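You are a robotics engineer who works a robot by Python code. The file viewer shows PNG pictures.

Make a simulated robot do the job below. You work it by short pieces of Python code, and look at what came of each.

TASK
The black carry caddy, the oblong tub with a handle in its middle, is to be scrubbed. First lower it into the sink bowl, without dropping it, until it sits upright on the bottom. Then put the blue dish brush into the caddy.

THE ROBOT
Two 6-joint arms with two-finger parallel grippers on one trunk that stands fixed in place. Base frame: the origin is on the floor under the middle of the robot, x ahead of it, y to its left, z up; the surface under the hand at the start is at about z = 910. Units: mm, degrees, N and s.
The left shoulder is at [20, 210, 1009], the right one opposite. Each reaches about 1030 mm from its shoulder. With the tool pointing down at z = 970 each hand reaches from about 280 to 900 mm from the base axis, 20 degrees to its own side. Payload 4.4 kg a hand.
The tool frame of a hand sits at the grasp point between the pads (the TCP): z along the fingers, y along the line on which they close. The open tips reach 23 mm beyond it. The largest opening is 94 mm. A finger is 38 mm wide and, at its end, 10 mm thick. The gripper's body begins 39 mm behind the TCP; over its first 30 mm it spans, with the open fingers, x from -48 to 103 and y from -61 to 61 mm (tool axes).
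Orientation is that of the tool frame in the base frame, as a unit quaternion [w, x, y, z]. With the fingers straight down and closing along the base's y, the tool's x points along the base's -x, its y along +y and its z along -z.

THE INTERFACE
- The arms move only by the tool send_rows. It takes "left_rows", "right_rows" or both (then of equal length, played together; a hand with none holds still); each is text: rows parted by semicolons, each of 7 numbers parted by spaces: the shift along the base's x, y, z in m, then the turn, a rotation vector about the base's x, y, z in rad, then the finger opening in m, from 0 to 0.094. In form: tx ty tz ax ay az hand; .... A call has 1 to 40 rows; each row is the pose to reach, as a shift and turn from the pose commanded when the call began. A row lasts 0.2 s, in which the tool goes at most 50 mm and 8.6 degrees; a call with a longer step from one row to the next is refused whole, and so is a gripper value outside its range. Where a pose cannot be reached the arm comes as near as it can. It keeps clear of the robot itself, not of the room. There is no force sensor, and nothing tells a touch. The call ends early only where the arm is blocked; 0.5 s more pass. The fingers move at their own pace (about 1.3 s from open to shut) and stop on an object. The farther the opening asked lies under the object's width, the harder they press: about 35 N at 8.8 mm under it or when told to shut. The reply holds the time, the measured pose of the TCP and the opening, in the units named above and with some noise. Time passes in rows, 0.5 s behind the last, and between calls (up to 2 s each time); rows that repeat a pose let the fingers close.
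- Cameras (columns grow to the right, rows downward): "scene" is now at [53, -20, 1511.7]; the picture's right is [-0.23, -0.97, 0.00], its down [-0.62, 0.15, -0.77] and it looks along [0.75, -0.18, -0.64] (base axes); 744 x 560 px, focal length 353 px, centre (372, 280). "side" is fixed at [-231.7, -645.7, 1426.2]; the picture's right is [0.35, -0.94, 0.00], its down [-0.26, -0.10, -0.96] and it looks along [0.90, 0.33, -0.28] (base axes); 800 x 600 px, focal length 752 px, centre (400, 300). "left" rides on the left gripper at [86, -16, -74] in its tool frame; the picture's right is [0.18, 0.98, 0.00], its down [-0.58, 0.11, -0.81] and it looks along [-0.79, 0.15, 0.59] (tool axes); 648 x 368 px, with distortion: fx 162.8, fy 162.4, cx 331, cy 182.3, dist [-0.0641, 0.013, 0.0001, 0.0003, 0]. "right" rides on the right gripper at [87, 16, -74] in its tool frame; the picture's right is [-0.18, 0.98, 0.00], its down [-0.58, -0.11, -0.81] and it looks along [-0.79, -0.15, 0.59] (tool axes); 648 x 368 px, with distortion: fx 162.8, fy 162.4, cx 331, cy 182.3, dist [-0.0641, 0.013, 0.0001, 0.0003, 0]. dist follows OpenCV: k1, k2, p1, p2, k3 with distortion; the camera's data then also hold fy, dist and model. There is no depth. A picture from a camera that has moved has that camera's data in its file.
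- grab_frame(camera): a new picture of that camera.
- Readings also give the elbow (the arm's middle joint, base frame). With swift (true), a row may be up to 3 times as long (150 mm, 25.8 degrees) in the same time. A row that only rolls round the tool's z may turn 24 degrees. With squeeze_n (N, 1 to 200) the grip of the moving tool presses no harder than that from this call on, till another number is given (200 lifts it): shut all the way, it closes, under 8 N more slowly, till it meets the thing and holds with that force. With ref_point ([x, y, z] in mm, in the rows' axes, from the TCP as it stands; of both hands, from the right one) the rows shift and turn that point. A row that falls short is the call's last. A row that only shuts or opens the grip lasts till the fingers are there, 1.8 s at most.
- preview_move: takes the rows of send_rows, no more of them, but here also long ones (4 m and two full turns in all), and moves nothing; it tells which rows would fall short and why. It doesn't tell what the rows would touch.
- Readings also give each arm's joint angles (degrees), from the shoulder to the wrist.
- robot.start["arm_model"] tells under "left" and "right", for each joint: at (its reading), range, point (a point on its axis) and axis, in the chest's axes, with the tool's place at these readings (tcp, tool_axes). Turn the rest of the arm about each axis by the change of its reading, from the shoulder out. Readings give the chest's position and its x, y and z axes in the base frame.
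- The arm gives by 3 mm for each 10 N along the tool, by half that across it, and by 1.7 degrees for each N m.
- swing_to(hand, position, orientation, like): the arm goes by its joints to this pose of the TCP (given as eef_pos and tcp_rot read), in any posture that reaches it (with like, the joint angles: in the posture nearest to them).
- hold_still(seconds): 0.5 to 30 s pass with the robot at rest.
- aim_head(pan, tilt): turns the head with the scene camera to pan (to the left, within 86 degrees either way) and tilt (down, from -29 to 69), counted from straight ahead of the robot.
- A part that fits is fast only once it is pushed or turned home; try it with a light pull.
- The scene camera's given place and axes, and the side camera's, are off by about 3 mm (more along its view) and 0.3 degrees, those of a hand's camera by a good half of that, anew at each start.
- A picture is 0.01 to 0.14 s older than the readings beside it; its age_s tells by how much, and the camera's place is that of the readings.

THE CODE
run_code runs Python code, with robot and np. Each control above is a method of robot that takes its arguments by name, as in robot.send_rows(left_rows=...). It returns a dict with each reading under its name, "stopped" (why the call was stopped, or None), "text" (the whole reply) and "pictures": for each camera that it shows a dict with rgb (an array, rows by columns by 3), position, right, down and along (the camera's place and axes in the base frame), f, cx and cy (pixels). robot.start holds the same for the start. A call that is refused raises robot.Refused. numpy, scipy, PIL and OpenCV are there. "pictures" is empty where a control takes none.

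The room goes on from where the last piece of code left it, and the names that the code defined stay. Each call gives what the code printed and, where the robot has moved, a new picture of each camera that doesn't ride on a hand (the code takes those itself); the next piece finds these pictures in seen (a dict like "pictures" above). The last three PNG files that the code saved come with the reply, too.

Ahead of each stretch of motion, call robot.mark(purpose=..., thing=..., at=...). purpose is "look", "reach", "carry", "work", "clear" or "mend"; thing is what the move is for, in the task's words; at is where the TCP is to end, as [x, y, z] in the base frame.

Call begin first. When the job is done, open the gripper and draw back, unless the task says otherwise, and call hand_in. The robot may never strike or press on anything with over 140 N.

Request:
begin()

```text
The code runs in /workdir/runs/start0.
t: 0.0
left_eef_pos: [443.7, 63.2, 1380.9]
left_tcp_rot: [0.001, 0.106, 0.994, 0.0]
left_finger_gap: 94.0
left_joint angles: [-44.9, 14.5, 0.0, 81.1, -14.3, 98.6, 32.5]
left_elbow: [131.8, 256.4, 1462.4]
right_eef_pos: [509.6, -311.8, 1330.7]
right_tcp_rot: [0.0, 0.104, 0.995, -0.001]
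right_finger_gap: 94.1
right_joint angles: [-16.5, 9.5, 0.0, 82.7, -19.2, 93.5, 28.3]
right_elbow: [133.7, -333.2, 1449.4]
chest position: [-0.2, -0.2, 1008.3]
chest axes: [[1.0, 0.0, 0.0], [0.0, 1.0, 0.0], [0.0, 0.0, 1.0]]
head pan, tilt: [-13.6, 39.5]
at 0 s; pictures: scene, side
```

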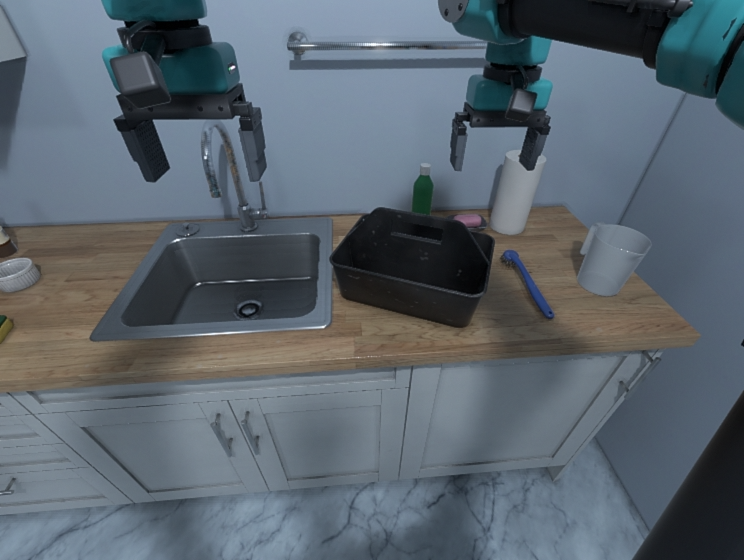

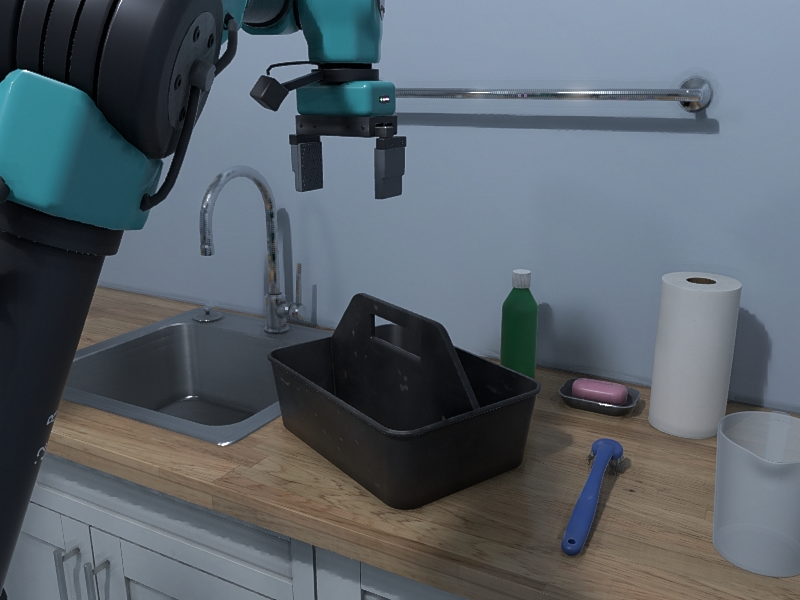

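```python
from PIL import Image
import numpy as np, cv2
print(robot.start.keys())
print({k:v for k,v in robot.start.items() if k not in ('pictures','text')})
P=robot.start['pictures']
for k,v in P.items(): print(k,{a:b for a,b in v.items() if a!='rgb'})
F={}
for c in ['left','right']:
    r=robot.grab_frame(camera=c)
    F[c]=r['pictures'][c]
    print(c,{a:b for a,b in F[c].items() if a!='rgb'})
    Image.fromarray(F[c]['rgb']).resize((1296,736),Image.LANCZOS).save(c+'0.png')
```

```text
dict_keys(['stopped', 'text', 't', 'left_eef_pos', 'left_tcp_rot', 'left_finger_gap', 'left_joint angles', 'left_elbow', 'right_eef_pos', 'right_tcp_rot', 'right_finger_gap', 'right_joint angles', 'right_elbow', 'chest position', 'chest axes', 'head pan, tilt', 'pictures', 'arm_model'])
{'stopped': None, 't': 0.0, 'left_eef_pos': [443.7, 63.2, 1380.9], 'left_tcp_rot': [0.001, 0.106, 0.994, 0.0], 'left_finger_gap': 94.0, 'left_joint angles': [-44.9, 14.5, 0.0, 81.1, -14.3, 98.6, 32.5], 'left_elbow': [131.8, 256.4, 1462.4], 'right_eef_pos': [509.6, -311.8, 1330.7], 'right_tcp_rot': [0.0, 0.104, 0.995, -0.001], 'right_finger_gap': 94.1, 'right_joint angles': [-16.5, 9.5, 0.0, 82.7, -19.2, 93.5, 28.3], 'right_elbow': [133.7, -333.2, 1449.4], 'chest position': [-0.2, -0.2, 1008.3], 'chest axes': [[1.0, 0.0, 0.0], [0.0, 1.0, 0.0], [0.0, 0.0, 1.0]], 'head pan, tilt': [-13.6, 39.5], 'arm_model': {'left': {'at': [-44.95, 14.46, 0.0, 81.09, -14.27, 98.56, 32.46], 'range': [[-129.0, 129.0], [-84.0, 118.0], [0.0, 0.0], [2.0, 147.0], [-164.0, 164.0], [-115.0, 115.0], [-172.0, 172.0]], 'point': [[20.0, 148.4, -167.7], [20.0, 209.6, 0.0], [44.8, 232.9, 136.1], [130.8, 257.5, 453.6], [217.1, 186.7, 510.7], [444.0, 62.3, 548.6], [444.2, 62.2, 478.6]], 'axis': [[0.0, 0.3429, 0.9394], [0.7065, 0.6648, -0.2427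], [0.0, 0.0, 0.0], [0.7065, 0.6648, -0.2427], [-0.7044, 0.6937, -0.1502], [0.7016, 0.7126, 0.0011], [-0.0018, 0.0003, 1.0]], 'slides': [False, False, False, False, False, False, False], 'tcp': [444.3, 62.2, 371.6], 'tool_axes': [[-0.9778, 0.2095, -0.0018], [0.2095, 0.9778, 0.0001], [0.0018, -0.0003, -1.0]]}, 'right': {'at': [-16.45, 9.5, 0.0, 82.67, -19.24, 93.51, 28.27], 'range': [[-129.0, 129.0], [-84.0, 118.0], [0.0, 0.0], [2.0, 147.0], [-164.0, 164.0], [-115.0, 115.0], [-172.0, 172.0]], 'point': [[20.0, -148.4, -167.7], [20.0, -209.6, 0.0], [42.2, -250.9, 132.2], [132.8, -334.1, 438.3], [247.9, -314.7, 484.2], [509.1, -312.3, 499.7], [509.1, -312.3, 429.7]], 'axis': [[0.0, 0.3429, -0.9394], [-0.2832, 0.9009, 0.3289], [0.0, 0.0, 0.0], [-0.2832, 0.9009, 0.3289], [0.9584, 0.2788, 0.0614], [-0.2794, 0.9602, 0.0], [0.0001, 0.0, -1.0]], 'slides': [False, False, False, False, False, False, False], 'tcp': [509.1, -312.3, 322.7], 'tool_axes': [[-0.978, 0.2088, -0.0001], [0.2088, 0.978, 0.0], [0.0001, 0.0, -1.0]]}}}
scene {'position': array([  53. ,  -20. , 1511.7]), 'right': array([-0.2346, -0.9721,  0.    ]), 'down': array([-0.618 ,  0.1491, -0.7719]), 'along': array([ 0.7504, -0.1811, -0.6357]), 'f': 352.8, 'cx': 372.0, 'cy': 280.0, 'age_s': 0.039}
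right {'position': array([ 428.9, -276.8, 1405.5]), 'right': array([0.386 , 0.9225, 0.0023]), 'down': array([ 0.5456, -0.2303,  0.8057]), 'along': array([ 0.7438, -0.3098, -0.5923]), 'f': 162.8, 'cx': 331.0, 'cy': 182.3, 'fy': 162.4, 'dist': array([-0.0641,  0.013 ,  0.0001,  0.0003,  0.    ]), 'model': 'radial', 'age_s': 0.045}
left {'position': array([ 355.3,   64.1, 1453.7]), 'right': array([ 2.590e-02,  9.997e-01, -3.000e-04]), 'down': array([ 0.5893, -0.015 ,  0.8078]), 'along': array([ 0.8076, -0.0211, -0.5895]), 'f': 162.8, 'cx': 331.0, 'cy': 182.3, 'fy': 162.4, 'dist': array([-0.0641,  0.013 ,  0.0001,  0.0003,  0.    ]), 'model': 'radial', 'age_s': 0.018}
side {'position': array([-231.7, -645.7, 1426.2]), 'right': array([ 0.3459, -0.9383,  0.    ]), 'down': array([-0.2634, -0.0971, -0.9598]), 'along': array([ 0.9005,  0.332 , -0.2807]), 'f': 751.9, 'cx': 400.0, 'cy': 300.0, 'age_s': 0.022}
left {'position': array([ 355.3,   64.1, 1453.7]), 'right': array([ 2.590e-02,  9.997e-01, -3.000e-04]), 'down': array([ 0.5893, -0.015 ,  0.8078]), 'along': array([ 0.8076, -0.0211, -0.5895]), 'f': 162.8, 'cx': 331.0, 'cy': 182.3, 'fy': 162.4, 'dist': array([-0.0641,  0.013 ,  0.0001,  0.0003,  0.    ]), 'model': 'radial', 'age_s': 0.018}
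right {'position': array([ 428.9, -276.8, 1405.5]), 'right': array([0.386 , 0.9225, 0.0023]), 'down': array([ 0.5456, -0.2303,  0.8057]), 'along': array([ 0.7438, -0.3098, -0.5923]), 'f': 162.8, 'cx': 331.0, 'cy': 182.3, 'fy': 162.4, 'dist': array([-0.0641,  0.013 ,  0.0001,  0.0003,  0.    ]), 'model': 'radial', 'age_s': 0.045}
at 0 s; pictures: left0.png, right0.png
```

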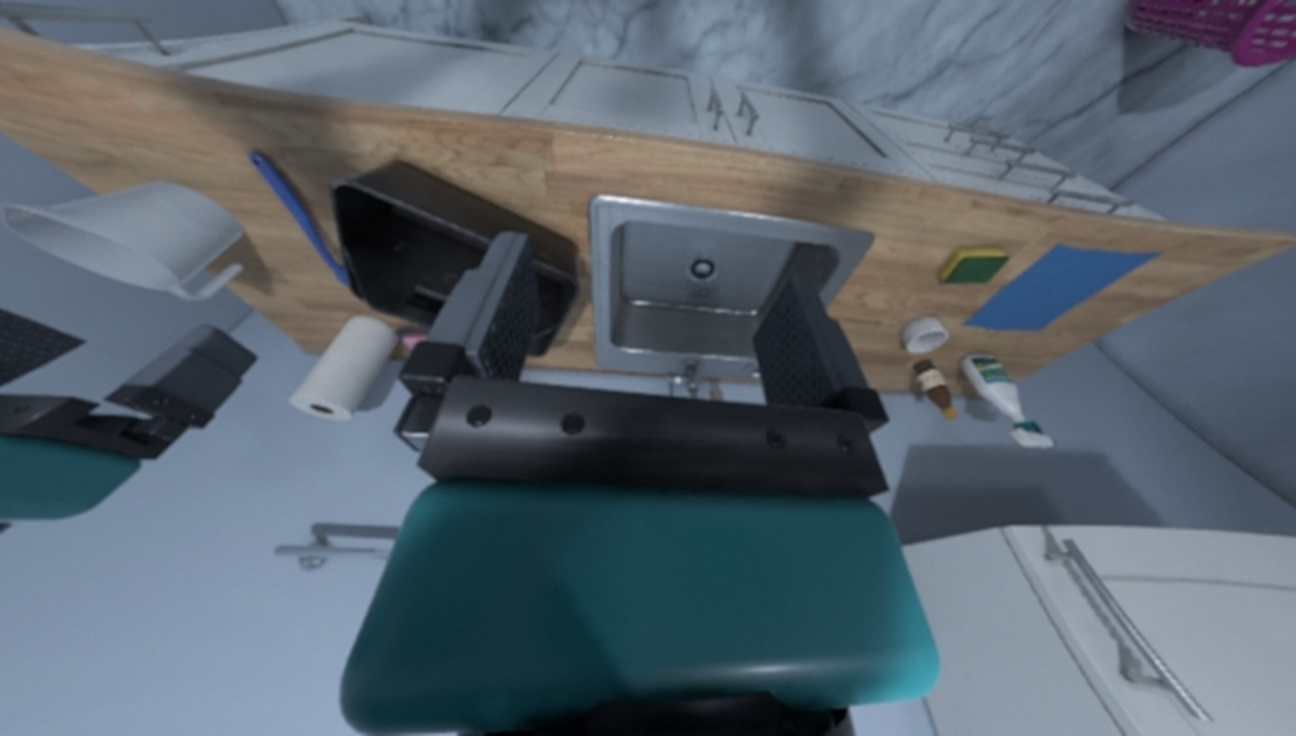

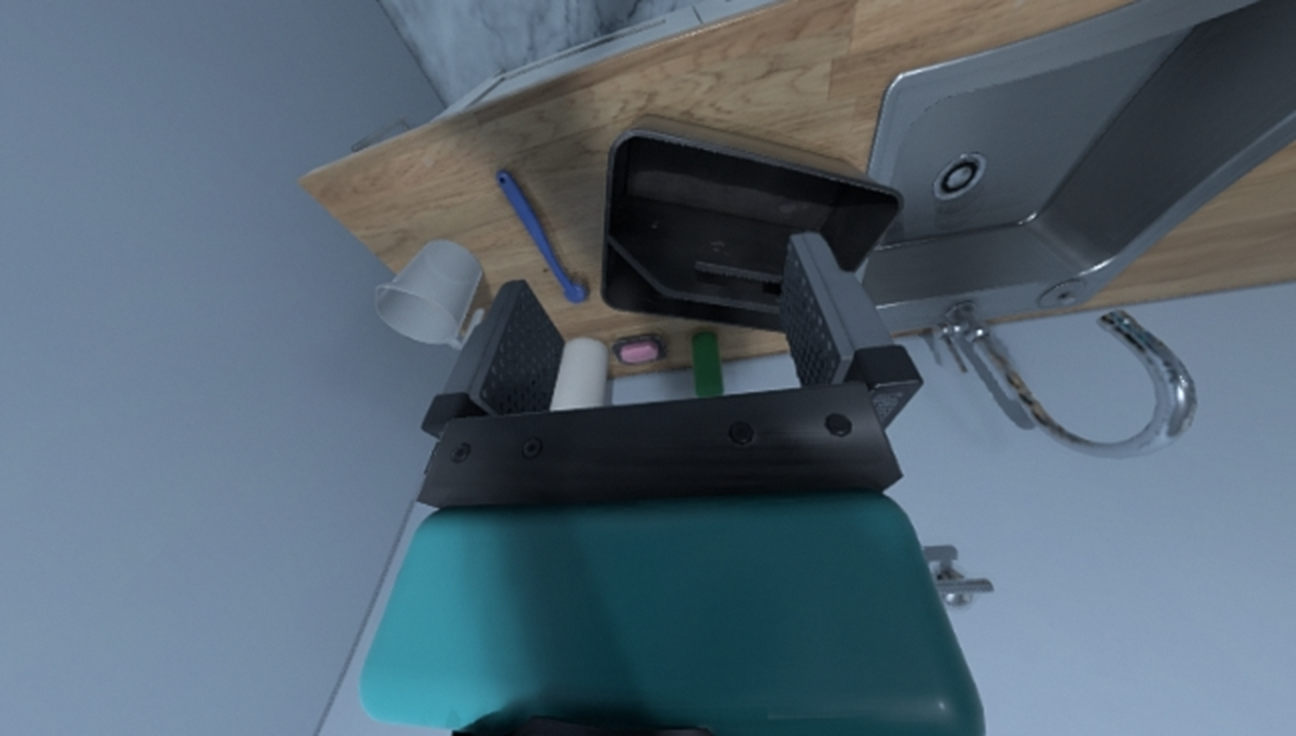

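```python
S0=P['scene'];D0=P['side']
def crop(p,box,s,name,gamma=1.0,grid=True):
    x0,y0,x1,y1=box
    im=p['rgb'][y0:y1,x0:x1].astype(float)/255
    im=(im**gamma*255).astype(np.uint8)
    im=cv2.resize(im,None,fx=s,fy=s,interpolation=cv2.INTER_CUBIC)
    if grid:
        st=10 if s>=5 else 20
        for x in range((x0//st+1)*st,x1,st):
            X=int((x-x0+.5)*s); cv2.line(im,(X,0),(X,8),(255,255,0),1); cv2.putText(im,str(x),(X-12,20),0,.35,(255,255,0),1)
        for y in range((y0//st+1)*st,y1,st):
            Y=int((y-y0+.5)*s); cv2.line(im,(0,Y),(8,Y),(255,255,0),1); cv2.putText(im,str(y),(10,Y+4),0,.35,(255,255,0),1)
    Image.fromarray(im).save(name)
crop(S0,(80,110,350,350),5,'a.png',0.8)
crop(S0,(320,190,570,340),5,'b.png',0.55)
crop(D0,(255,275,555,520),4,'c.png',0.55)
```

```text
at 0 s; pictures: a.png, b.png, c.png
```

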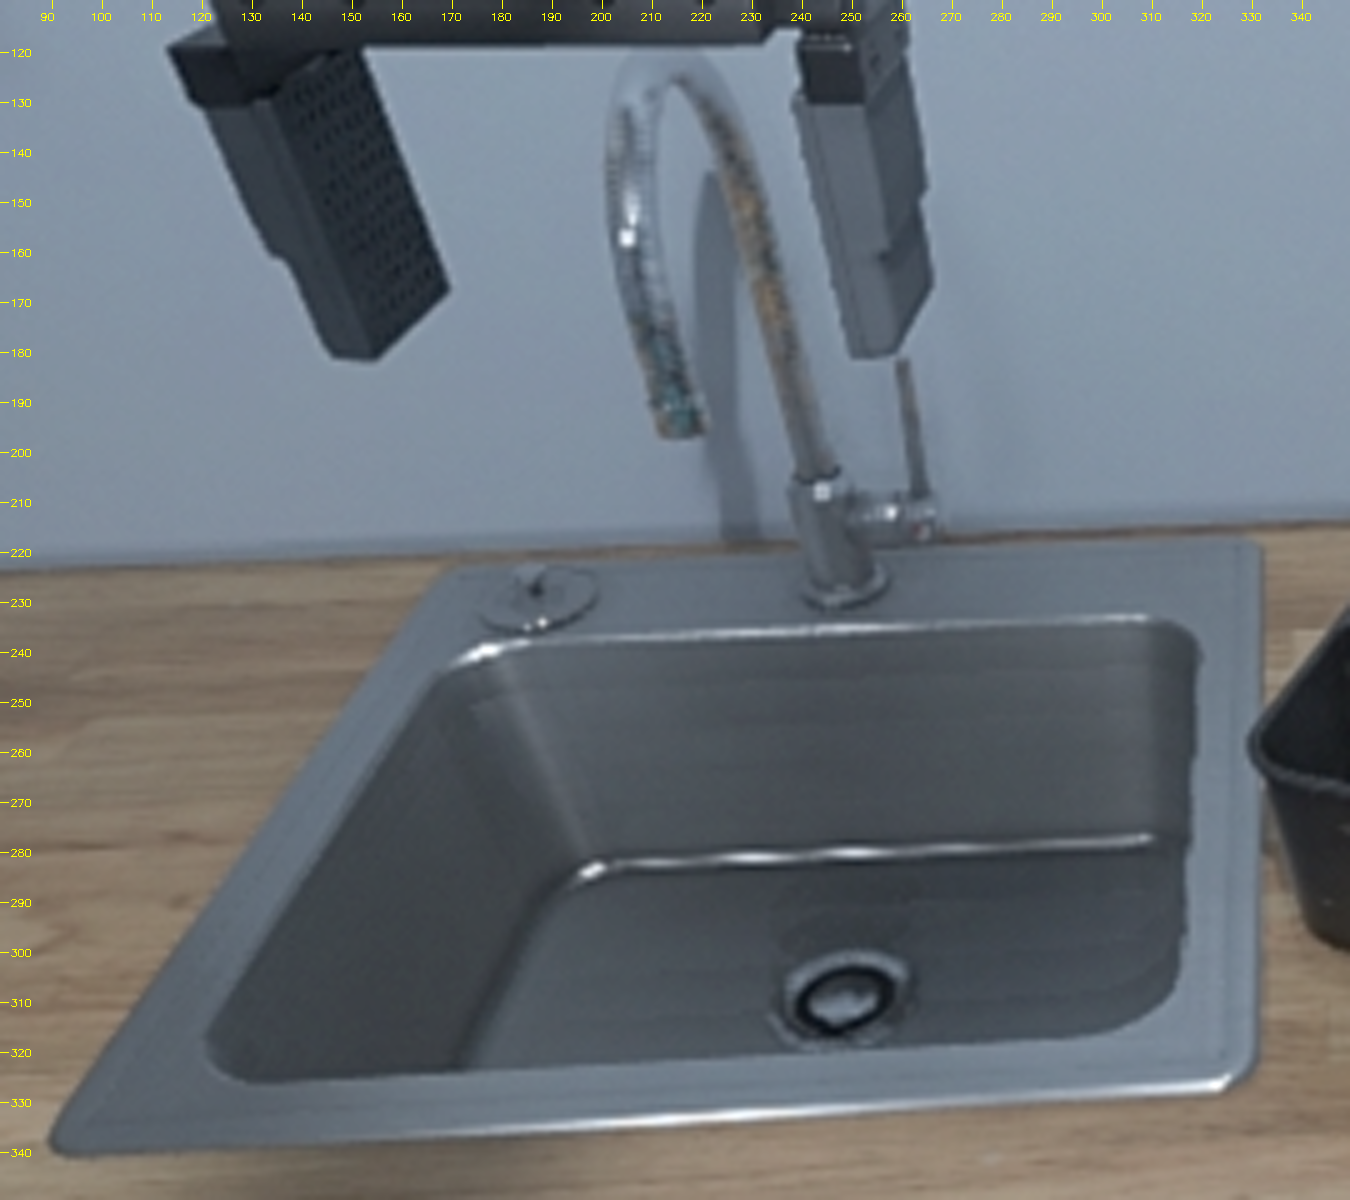

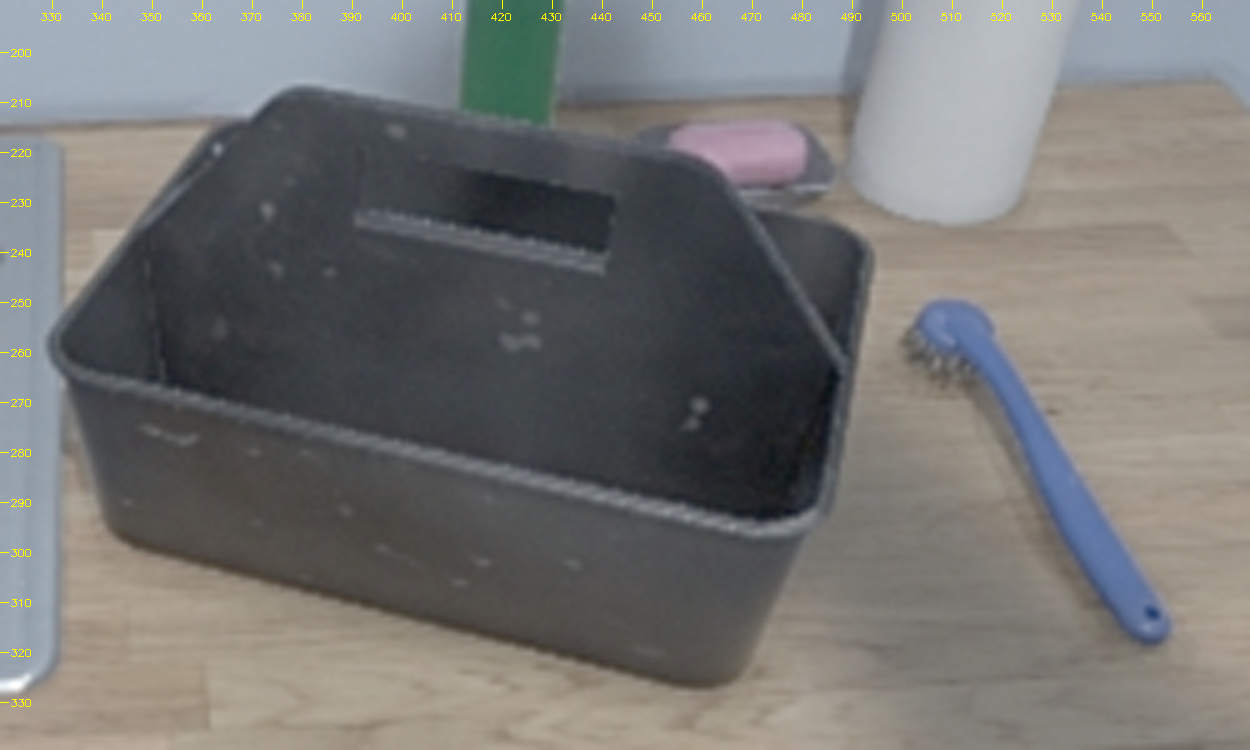

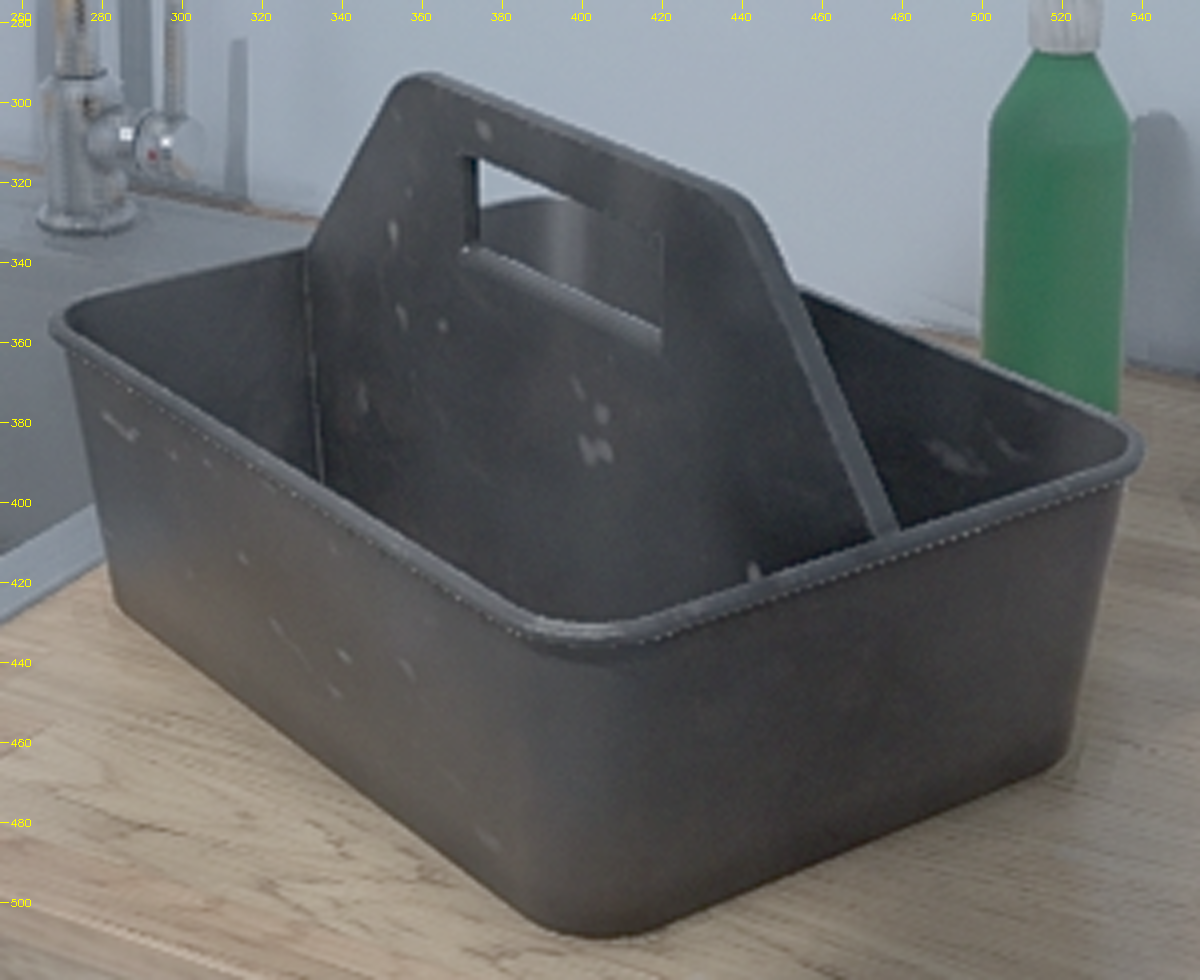

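```python
def ray(p,u,v):
    if 'dist' in p:
        K=np.array([[p['f'],0,p['cx']],[0,p['fy'],p['cy']],[0,0,1]])
        q=cv2.undistortPointsIter(np.array([[[u,v]]],float),K,np.array(p['dist']),None,None,(3,100,1e-9))[0,0]
    else: q=((u-p['cx'])/p['f'],(v-p['cy'])/p['f'])
    d=p['right']*q[0]+p['down']*q[1]+p['along']
    return np.array(p['position'],float),d/np.linalg.norm(d)
def onz(p,u,v,z):
    o,d=ray(p,u,v); return o+d*(z-o[2])/d[2]
def tri(*obs):
    A=np.zeros((3,3));b=np.zeros(3);R=[]
    for p,u,v in obs:
        o,d=ray(p,u,v);M=np.eye(3)-np.outer(d,d);A+=M;b+=M@o;R.append((M,o))
    x=np.linalg.solve(A,b)
    return x.round(1),[round(float(np.linalg.norm(M@(x-o))),1) for M,o in R]
def proj(p,X):
    X=np.atleast_2d(np.array(X,float))-p['position']
    z=X@p['along'];x=X@p['right']/z;y=X@p['down']/z
    if 'dist' in p:
        k1,k2,p1,p2,k3=p['dist'];r2=x*x+y*y;g=1+k1*r2+k2*r2*r2
        x,y=x*g+2*p1*x*y+p2*(r2+2*x*x),y*g+p1*(r2+2*y*y)+2*p2*x*y
    return np.c_[x*p['f']+p['cx'],y*p.get('fy',p['f'])+p['cy']]
np.set_printoptions(suppress=True,precision=1,linewidth=150)
def B(x,y):return (S0,320+x/5-.5,190+y/5-.5)
def A_(x,y):return (S0,80+x/5-.5,110+y/5-.5)
def C(x,y):return (D0,255+x/4-.5,275+y/4-.5)
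print('spot top',tri(B(396,131),C(484,129)))
print('spot',tri(B(268,211),C(392,232)))
print('spot',tri(B(530,318),C(602,412)))
print('spot',tri(B(521,343),C(595,452)))
print('slot LL',tri(B(357,224),C(463,253)))
print('slot LR',tri(B(604,275),C(661,352)))
print('slot UR',tri(B(615,197),C(662,234)))
print('div right end',tri(B(845,364),C(888,532)))
print('outer spot',tri(B(170,436),C(120,425)))
print('outer spot',tri(B(482,562),C(345,657)))
print('brush hole',tri(B(1152,613),(D0,571,541)))
print('tap base',tri(A_(843,585),C(86,218)))
for n,q in dict(FL=(50,1150),FR=(1255,1085),BR=(1262,540),BL=(445,570),inFL=(205,1050),inFLb=(250,1082),inFRb=(1090,1036),inFR=(1180,980),inBR=(1200,655),inBRb=(1140,618),inBLb=(520,642),inBL=(440,678)).items():
    print(n,onz(*A_(*q),912))
crop(D0,(50,150,340,460),4,'a.png',0.8)
crop(F['right'],(230,50,480,190),5,'b.png',0.6)
crop(F['left'],(270,80,460,210),6,'c.png',0.8)
```

```text
spot top (array([ 740.5, -249.2, 1109.1]), [0.0, 0.0])
spot (array([ 774.5, -196.8, 1052.8]), [0.4, 0.4])
spot (array([ 701.1, -309.2, 1021.4]), [0.3, 0.3])
spot (array([ 702.2, -306.4, 1005.8]), [0.1, 0.1])
slot LL (array([ 750.9, -235.6, 1055.5]), [0.8, 0.8])
slot LR (array([ 684.5, -336.4, 1053.3]), [0.8, 0.8])
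slot UR (array([ 684.6, -336.3, 1095.7]), [1.1, 1.1])
div right end (array([ 624.1, -433.4, 1027.7]), [0.2, 0.2])
outer spot (array([ 680. , -127.3,  999. ]), [0.0, 0.0])
outer spot (array([ 599.7, -254.4,  964.5]), [0.1, 0.1])
brush hole (array([ 535.1, -570.5,  921.4]), [0.5, 0.5])
tap base (array([1124.9,  139.8,  910.2]), [1.3, 1.3])
FL [706.1 467.4 912. ]
FR [619.4 -58.3 912. ]
BR [1118.6 -136.6  912. ]
BL [1206.2  396.6  912. ]
inFL [757.6 419.  912. ]
inFLb [730.2 392.6 912. ]
inFRb [669.2  13.2 912. ]
inFR [697.6 -32.7 912. ]
inBR [985.9 -78.  912. ]
inBRb [1037.8  -46.1  912. ]
inBLb [1100.5  333.6  912. ]
inBL [1068.9  374.2  912. ]
at 0 s; pictures: a.png, b.png, c.png
```

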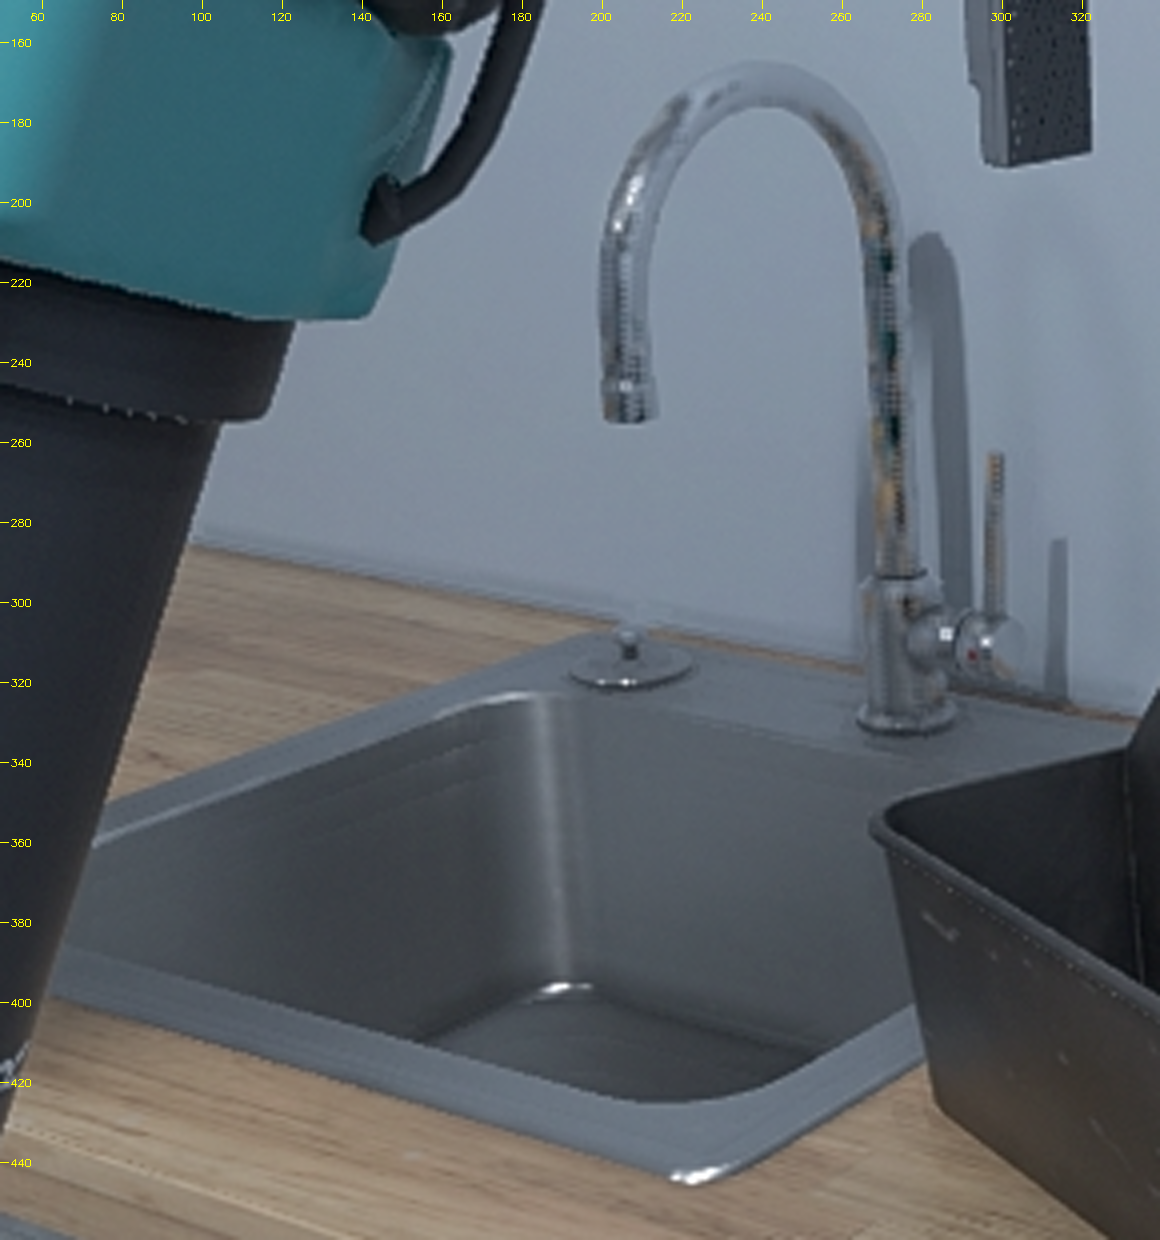

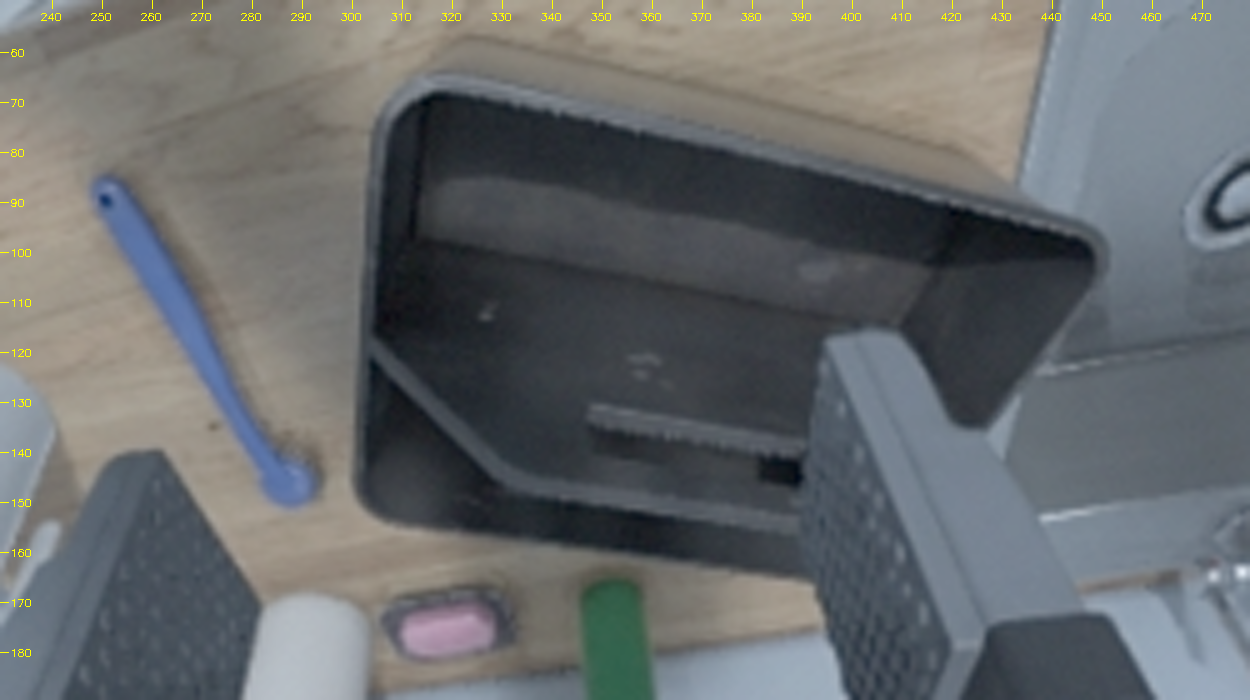

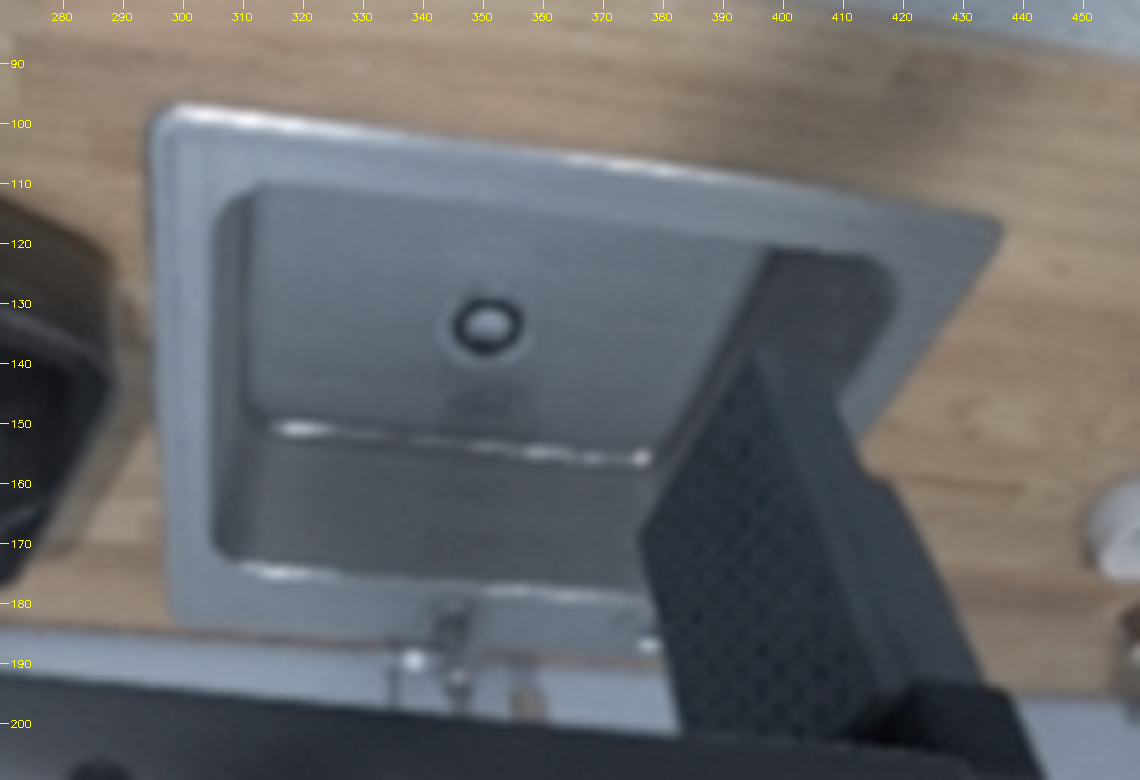

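```python
L0=F['left'];R0=F['right']
def E(x,y):return (D0,50+x/4-.5,150+y/4-.5)
def Rr(x,y):return (R0,230+x/5-.5,50+y/5-.5)
def Ll(x,y):return (L0,270+x/6-.5,80+y/6-.5)
print('spout',tri(A_(682,432),E(630,418)))
print('top arc',tri(A_(672,62),E(757,82)))
print('lever top',tri(A_(902,361),E(995,453)))
print('plug',tri(A_(533,575),E(628,638)))
print('drain',tri(A_(845,1000),Ll(488,326),(R0,480,87.5)))
print('drain',tri(A_(845,1000),(R0,480,87.5)))
print('BL bottom',tri(A_(592,872),E(568,990)))
print('FR corner',tri(A_(1235,1080),E(700,1175),Ll(180,112)))
print('brush hole',tri(B(1152,613),(D0,571,541),Rr(106,201)))
print('slot LR',tri(B(604,275),C(661,352),Rr(590,428)))
print('div',tri(B(845,364),C(888,532),Rr(375,349)))
def rect(p,z,xr,yr,s=2,gamma=.7):
    xs=np.arange(xr[1],xr[0],-1/s);ys=np.arange(yr[1],yr[0],-1/s)
    X,Y=np.meshgrid(xs,ys,indexing='ij')
    uv=proj(p,np.c_[X.ravel(),Y.ravel(),np.full(X.size,z)]).astype(np.float32).reshape(*X.shape,2)
    im=cv2.remap(p['rgb'],uv[...,0],uv[...,1],cv2.INTER_CUBIC)
    im=((im/255.)**gamma*255).astype(np.uint8)
    for x in range(int(xr[0]//50+1)*50,xr[1],50):
        r=int((xr[1]-x)*s);im[r,::4]=(255,255,0);cv2.putText(im,str(x),(2,r-2),0,.4,(255,255,0),1)
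    for y in range(int(yr[0]//50+1)*50,yr[1],50):
        c=int((yr[1]-y)*s);im[::4,c]=(255,255,0);cv2.putText(im,str(y),(c+2,12),0,.4,(255,255,0),1)
    return im
Image.fromarray(rect(S0,912,(550,1250),(-200,520),1.5)).save('a.png')
Image.fromarray(rect(L0,912,(550,1250),(-200,520),1.5)).save('b.png')
Image.fromarray(np.hstack([rect(p,1027,(450,960),(-540,-40),1.3,.5) for p in (S0,D0,R0)])).save('c.png')
```

```text
spout (array([ 932. ,  167.6, 1114.7]), [0.6, 0.6])
top arc (array([1014.9,  139.9, 1263.8]), [1.8, 1.8])
lever top (array([1108.8,   71.4, 1065.9]), [0.4, 0.4])
plug (array([1144.7,  327. ,  931.1]), [2.5, 2.5])
drain (array([887.4, 157.3, 760.9]), [6.5, 6.0, 2.6])
drain (array([899.6, 165.4, 750.2]), [2.0, 2.0])
BL bottom (array([1081.2,  340.3,  738.8]), [1.8, 1.8])
FR corner (array([623. , -50.6, 909.9]), [2.8, 3.1, 4.7])
brush hole (array([ 532. , -569.3,  922.9]), [1.5, 1.9, 2.1])
slot LR (array([ 690.2, -337.7, 1052.2]), [3.3, 2.6, 4.4])
div (array([ 623.5, -432.7, 1027.6]), [0.4, 1.1, 1.4])
at 0 s; pictures: a.png, b.png, c.png
```

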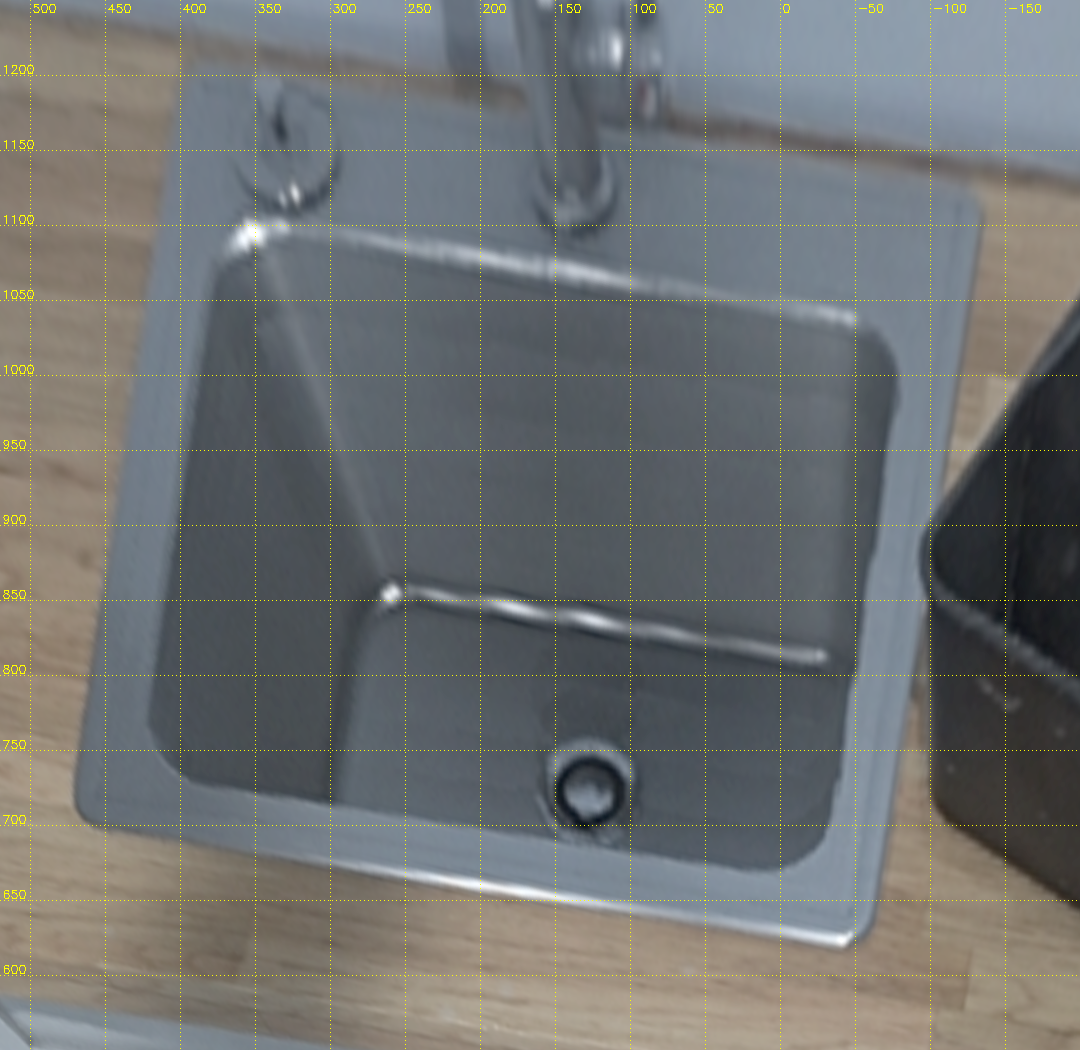

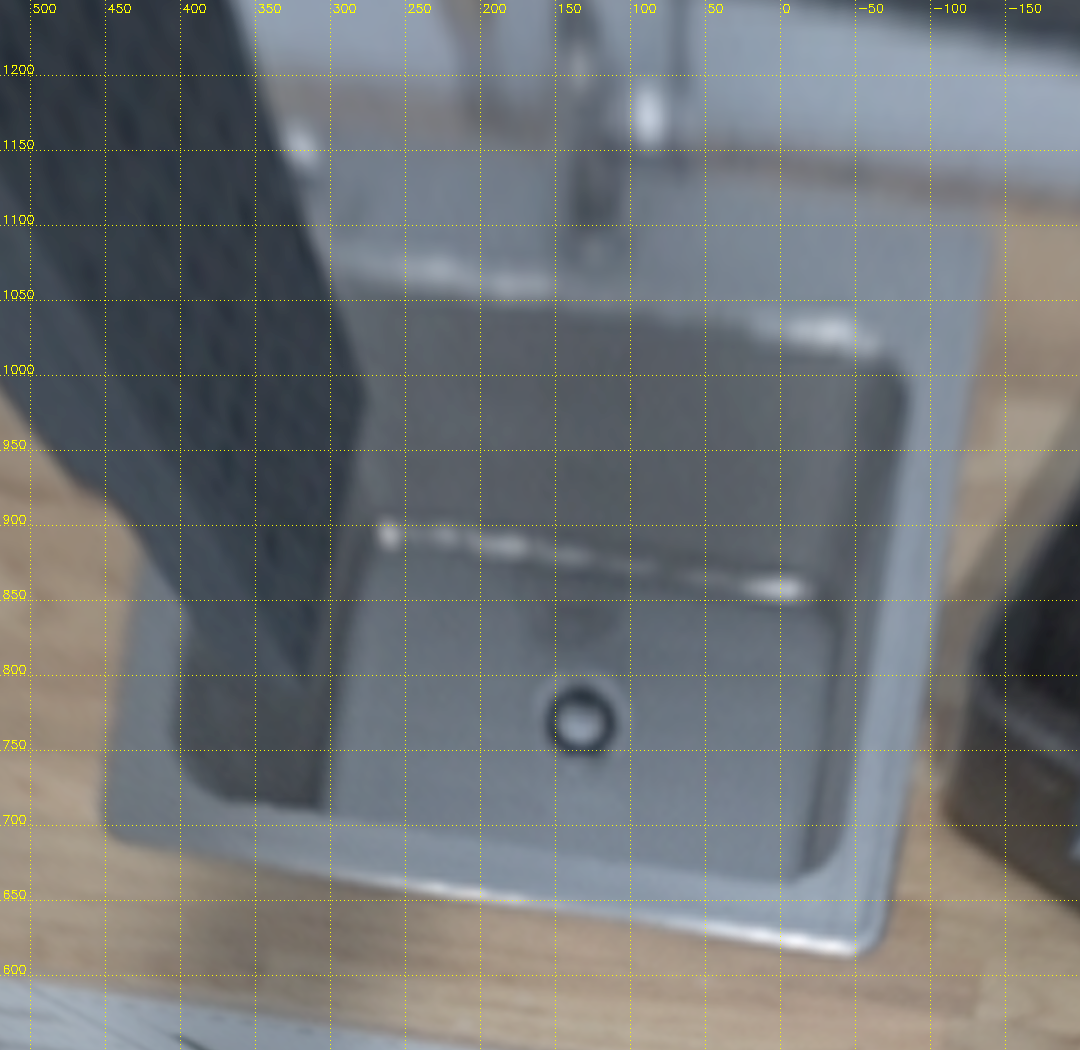

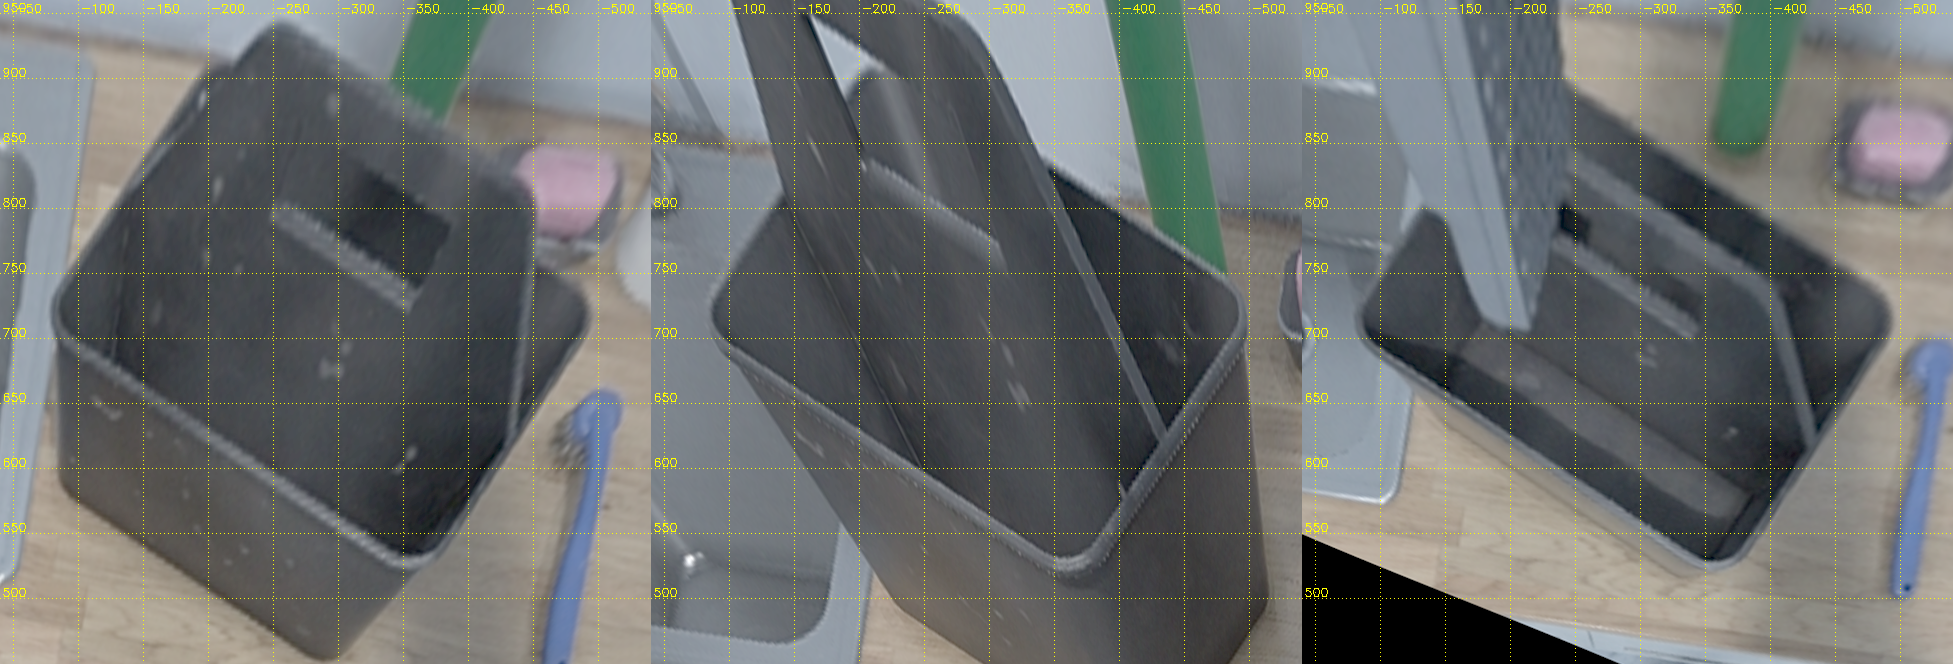

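```python
from scipy.spatial.transform import Rotation as Rot, Slerp
from scipy.optimize import least_squares
AM=robot.start['arm_model'];CH=np.array([0,0,1008.6])
def fk(h,q,full=False):
    m=AM[h];R=np.eye(3);t=np.zeros(3);pts=[];Ts=[]
    for i in range(7):
        p=np.array(m['point'][i]);a=np.array(m['axis'][i])
        pts.append(R@p+t+CH)
        if i!=2:
            Ri=Rot.from_rotvec(a/np.linalg.norm(a)*np.radians(q[i]-m['at'][i])).as_matrix()
            t=t+R@(p-Ri@p);R=R@Ri
        Ts.append((R.copy(),t+CH))
    pos=R@np.array(m['tcp'])+t+CH;Rt=R@np.array(m['tool_axes']).T
    return (pos,Rt,np.array(pts),Ts) if full else (pos,Rt)
idx=[0,1,3,4,5,6]
def ik(h,pos,Rt,q0=None):
    m=AM[h];q0=np.array(m['at'] if q0 is None else q0,float);rg=np.array(m['range'])[idx]
    def f(x):
        q=np.zeros(7);q[idx]=x;p,R=fk(h,q)
        return np.r_[p-pos,Rot.from_matrix(R@Rt.T).as_rotvec()*300]
    s=least_squares(f,np.clip(q0[idx],rg[:,0]+.01,rg[:,1]-.01),bounds=(rg[:,0],rg[:,1]),max_nfev=60)
    q=np.zeros(7);q[idx]=s.x
    return q,float(np.linalg.norm(s.fun))
def toolR(ang,lean=0,camside=1,tilt=0):
    # long axis u at ang deg from +y toward +x; tool x along camside*u; lean>0: wrist toward -u; tilt>0: wrist toward -v
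    a=np.radians(ang);u=np.array([np.sin(a),np.cos(a),0]);v=np.array([np.cos(a),-np.sin(a),0])
    z=np.array([0,0,-1.]);x=camside*u;y=np.cross(z,x)
    R=np.c_[x,y,z]
    return Rot.from_rotvec(-u*np.radians(tilt)).as_matrix()@Rot.from_rotvec(v*np.radians(lean)).as_matrix()@R
print(toolR(0,30)[:,2],toolR(0,0,1,20)[:,2])
for cs in (1,-1):
  for lean in (0,15,30,45):
    for pos,ang in (((720,-287,1115),33.4),((833,145,1130),9.4),((833,145,945),9.4)):
        q,e=ik('right',np.array(pos),toolR(ang,lean,cs));print('R',cs,lean,pos,q,round(e,1))
for cs in (1,-1):
  for lean in (0,-20):
    for pos,ang in (((720,-287,1115),33.4),((840,170,1130),9.4),((840,170,945),9.4)):
        q,e=ik('left',np.array(pos),toolR(ang,lean,cs));print('L',cs,lean,pos,q,round(e,1))
```

```text
[ 0.   0.5 -0.9] [ 0.3  0.  -0.9]
R 1 0 (720, -287, 1115) [ -7.4  38.6   0.   68.6 -20.5  76.4 136.3] 0.0
R 1 0 (833, 145, 1130) [-33.   74.9   0.   14.7 -18.4  93.9 130.4] 76.4
R 1 0 (833, 145, 945) [-29.2  85.9   0.   14.7 -18.1  85.7 130.3] 40.0
R 1 15 (720, -287, 1115) [ -4.8  35.    0.   72.1  -8.8  65.6 129.9] 0.0
R 1 15 (833, 145, 1130) [-30.8  74.1   0.   12.6  -6.6  88.5 129.4] 56.2
R 1 15 (833, 145, 945) [-26.9  85.3   0.   12.5  -6.1  80.4 126.7] 20.3
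R 1 30 (720, -287, 1115) [ -1.5  32.5   0.   74.6   6.   56.9 119.5] 0.0
R 1 30 (833, 145, 1130) [-28.3  74.1   0.   10.2   5.8  83.5 127. ] 35.7
R 1 30 (833, 145, 945) [-24.2  85.5   0.   10.    7.   76.1 121.6] 2.3
R 1 45 (720, -287, 1115) [  2.5  31.2   0.   76.1  24.6  52.  104.8] 0.0
R 1 45 (833, 145, 1130) [-25.5  74.8   0.    7.7  19.   79.1 123.3] 16.1
R 1 45 (833, 145, 945) [-21.2  76.9   0.   28.7  23.2  60.6 110.3] 0.0
R -1 0 (720, -287, 1115) [ -7.4  38.6   0.   68.6 -20.5  76.4 -43.7] 0.0
R -1 0 (833, 145, 1130) [-33.   74.9   0.   14.7 -18.4  93.9 -49.6] 76.4
R -1 0 (833, 145, 945) [-29.2  85.9   0.   14.7 -18.1  85.7 -49.7] 40.0
R -1 15 (720, -287, 1115) [ -4.8  35.    0.   72.1  -8.8  65.6 -50.1] 0.0
R -1 15 (833, 145, 1130) [-30.8  74.1   0.   12.6  -6.6  88.5 -50.6] 56.2
R -1 15 (833, 145, 945) [-26.9  85.3   0.   12.5  -6.1  80.4 -53.3] 20.3
R -1 30 (720, -287, 1115) [ -1.5  32.5   0.   74.6   6.   56.9 -60.5] 0.0
R -1 30 (833, 145, 1130) [-28.3  74.1   0.   10.2   5.8  83.5 -53. ] 35.7
R -1 30 (833, 145, 945) [-24.2  85.5   0.   10.    7.   76.1 -58.4] 2.3
R -1 45 (720, -287, 1115) [  2.5  31.2   0.   76.1  24.6  52.  -75.2] 0.0
R -1 45 (833, 145, 1130) [-25.5  74.8   0.    7.8  19.   79.1 -56.7] 16.1
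R -1 45 (833, 145, 945) [-21.2  76.9   0.   28.7  23.2  60.6 -69.7] 0.0
L 1 0 (720, -287, 1115) [-43.6  78.7   0.   14.2 -15.5  96.3 -81. ] 49.2
L 1 0 (840, 170, 1130) [-14.4  67.1   0.   15.  -20.3 100.4 -88.6] 22.1
L 1 0 (840, 170, 945) [ -9.9  67.5   0.   39.8 -20.3  77.1 -84.1] 0.0
L 1 -20 (720, -287, 1115) [-39.8  78.1   0.   10.6   4.1  97.  -81.3] 48.8
L 1 -20 (840, 170, 1130) [-10.6  66.3   0.   11.3  -0.1 102.8 -88.3] 29.3
L 1 -20 (840, 170, 945) [ -6.   70.6   0.   27.8   0.   84.8 -92.8] 0.0
L -1 0 (720, -287, 1115) [-43.6  78.7   0.   14.2 -15.5  96.3  99. ] 49.2
L -1 0 (840, 170, 1130) [-14.4  67.1   0.   15.  -20.3 100.4  91.4] 22.2
L -1 0 (840, 170, 945) [ -9.9  67.5   0.   39.8 -20.3  77.1  95.9] 0.0
L -1 -20 (720, -287, 1115) [-39.8  78.1   0.   10.6   4.1  97.   98.7] 48.8
L -1 -20 (840, 170, 1130) [-10.6  66.3   0.   11.4  -0.1 102.8  91.7] 29.4
L -1 -20 (840, 170, 945) [-6.  70.6  0.  27.8  0.  84.8 87.2] 0.0
at 0 s; pictures: none, as the robot has not moved
```

```python
def avg(c,n=6):
    ps=[robot.grab_frame(camera=c)['pictures'][c] for i in range(n)]
    p=dict(ps[0]);p['rgb']=np.mean([q['rgb'] for q in ps],0).round().astype(np.uint8)
    for k in ('position','right','down','along'):p[k]=np.mean([q[k] for q in ps],0)
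    return p
S0=avg('scene');D0=avg('side');L0=avg('left');R0=avg('right')
def uv_(ang):
    a=np.radians(ang);return np.array([np.sin(a),np.cos(a),0]),np.array([np.cos(a),-np.sin(a),0])
def rrect(c,ang,L,W,r,z,n=8):
    u,v=uv_(ang);pts=[]
    for k,(su,sv) in enumerate([(1,1),(-1,1),(-1,-1),(1,-1)]):
        for t in np.linspace(k*90,k*90+90,n):
            t=np.radians(t);pts.append(np.r_[c[:2],z]+u*(su*(L/2-r)+r*np.cos(t))+v*(sv*(W/2-r)+r*np.sin(t)))
    pts.append(pts[0]);return np.array(pts)
def dens(P_,st=8):
    o=[]
    for a,b in zip(P_[:-1],P_[1:]):
        n=max(1,int(np.linalg.norm(b-a)/st));o+=[a+(b-a)*i/n for i in range(n)]
    return np.array(o+[P_[-1]])
def over(p,box,s,curves,gamma=.6):
    x0,y0,x1,y1=box
    im=((p['rgb'][y0:y1,x0:x1]/255.)**gamma*255).astype(np.uint8)
    im=cv2.resize(im,None,fx=s,fy=s,interpolation=cv2.INTER_CUBIC)
    for c in curves:
        for q in (proj(p,dens(np.array(c,float)))-[x0,y0]+.5)*s-.5:
            if abs(q).max()<1e4: cv2.circle(im,(int(round(q[0])),int(round(q[1]))),1,(255,40,40),-1)
    return im
def caddy(c,ang,z0=910,L=356,W=246):
    u,v=uv_(ang);c=np.r_[c[:2],z0];Z=np.array([0,0,1.])
    h=[c+u*a+Z*b for a,b in [(-L/2+5,118),(-104,212),(104,212),(L/2-5,118)]]
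    sl=[c+u*a+Z*b-v*6 for a,b in [(-60,145),(-60,185),(60,185),(60,145),(-60,145)]]
    return [rrect(c,ang,L,W,35,z0+117),rrect(c,ang,L-26,W-26,25,z0),h,sl]
cc=np.array([721.,-288]);cad=caddy(cc,33.4)
sc=np.array([884.,171]);snk=[rrect(sc,9.3,456,372,42,912),rrect(sc,9.3,440,356,36,740)]
Image.fromarray(over(S0,(80,190,510,350),3.6,cad+snk)).save('a.png')
Image.fromarray(over(D0,(50,280,555,520),3.2,cad+snk)).save('b.png')
Image.fromarray(over(R0,(290,0,640,180),4.5,cad+snk)).save('c.png')
```

```text
at 0 s; pictures: a.png, b.png, c.png
```

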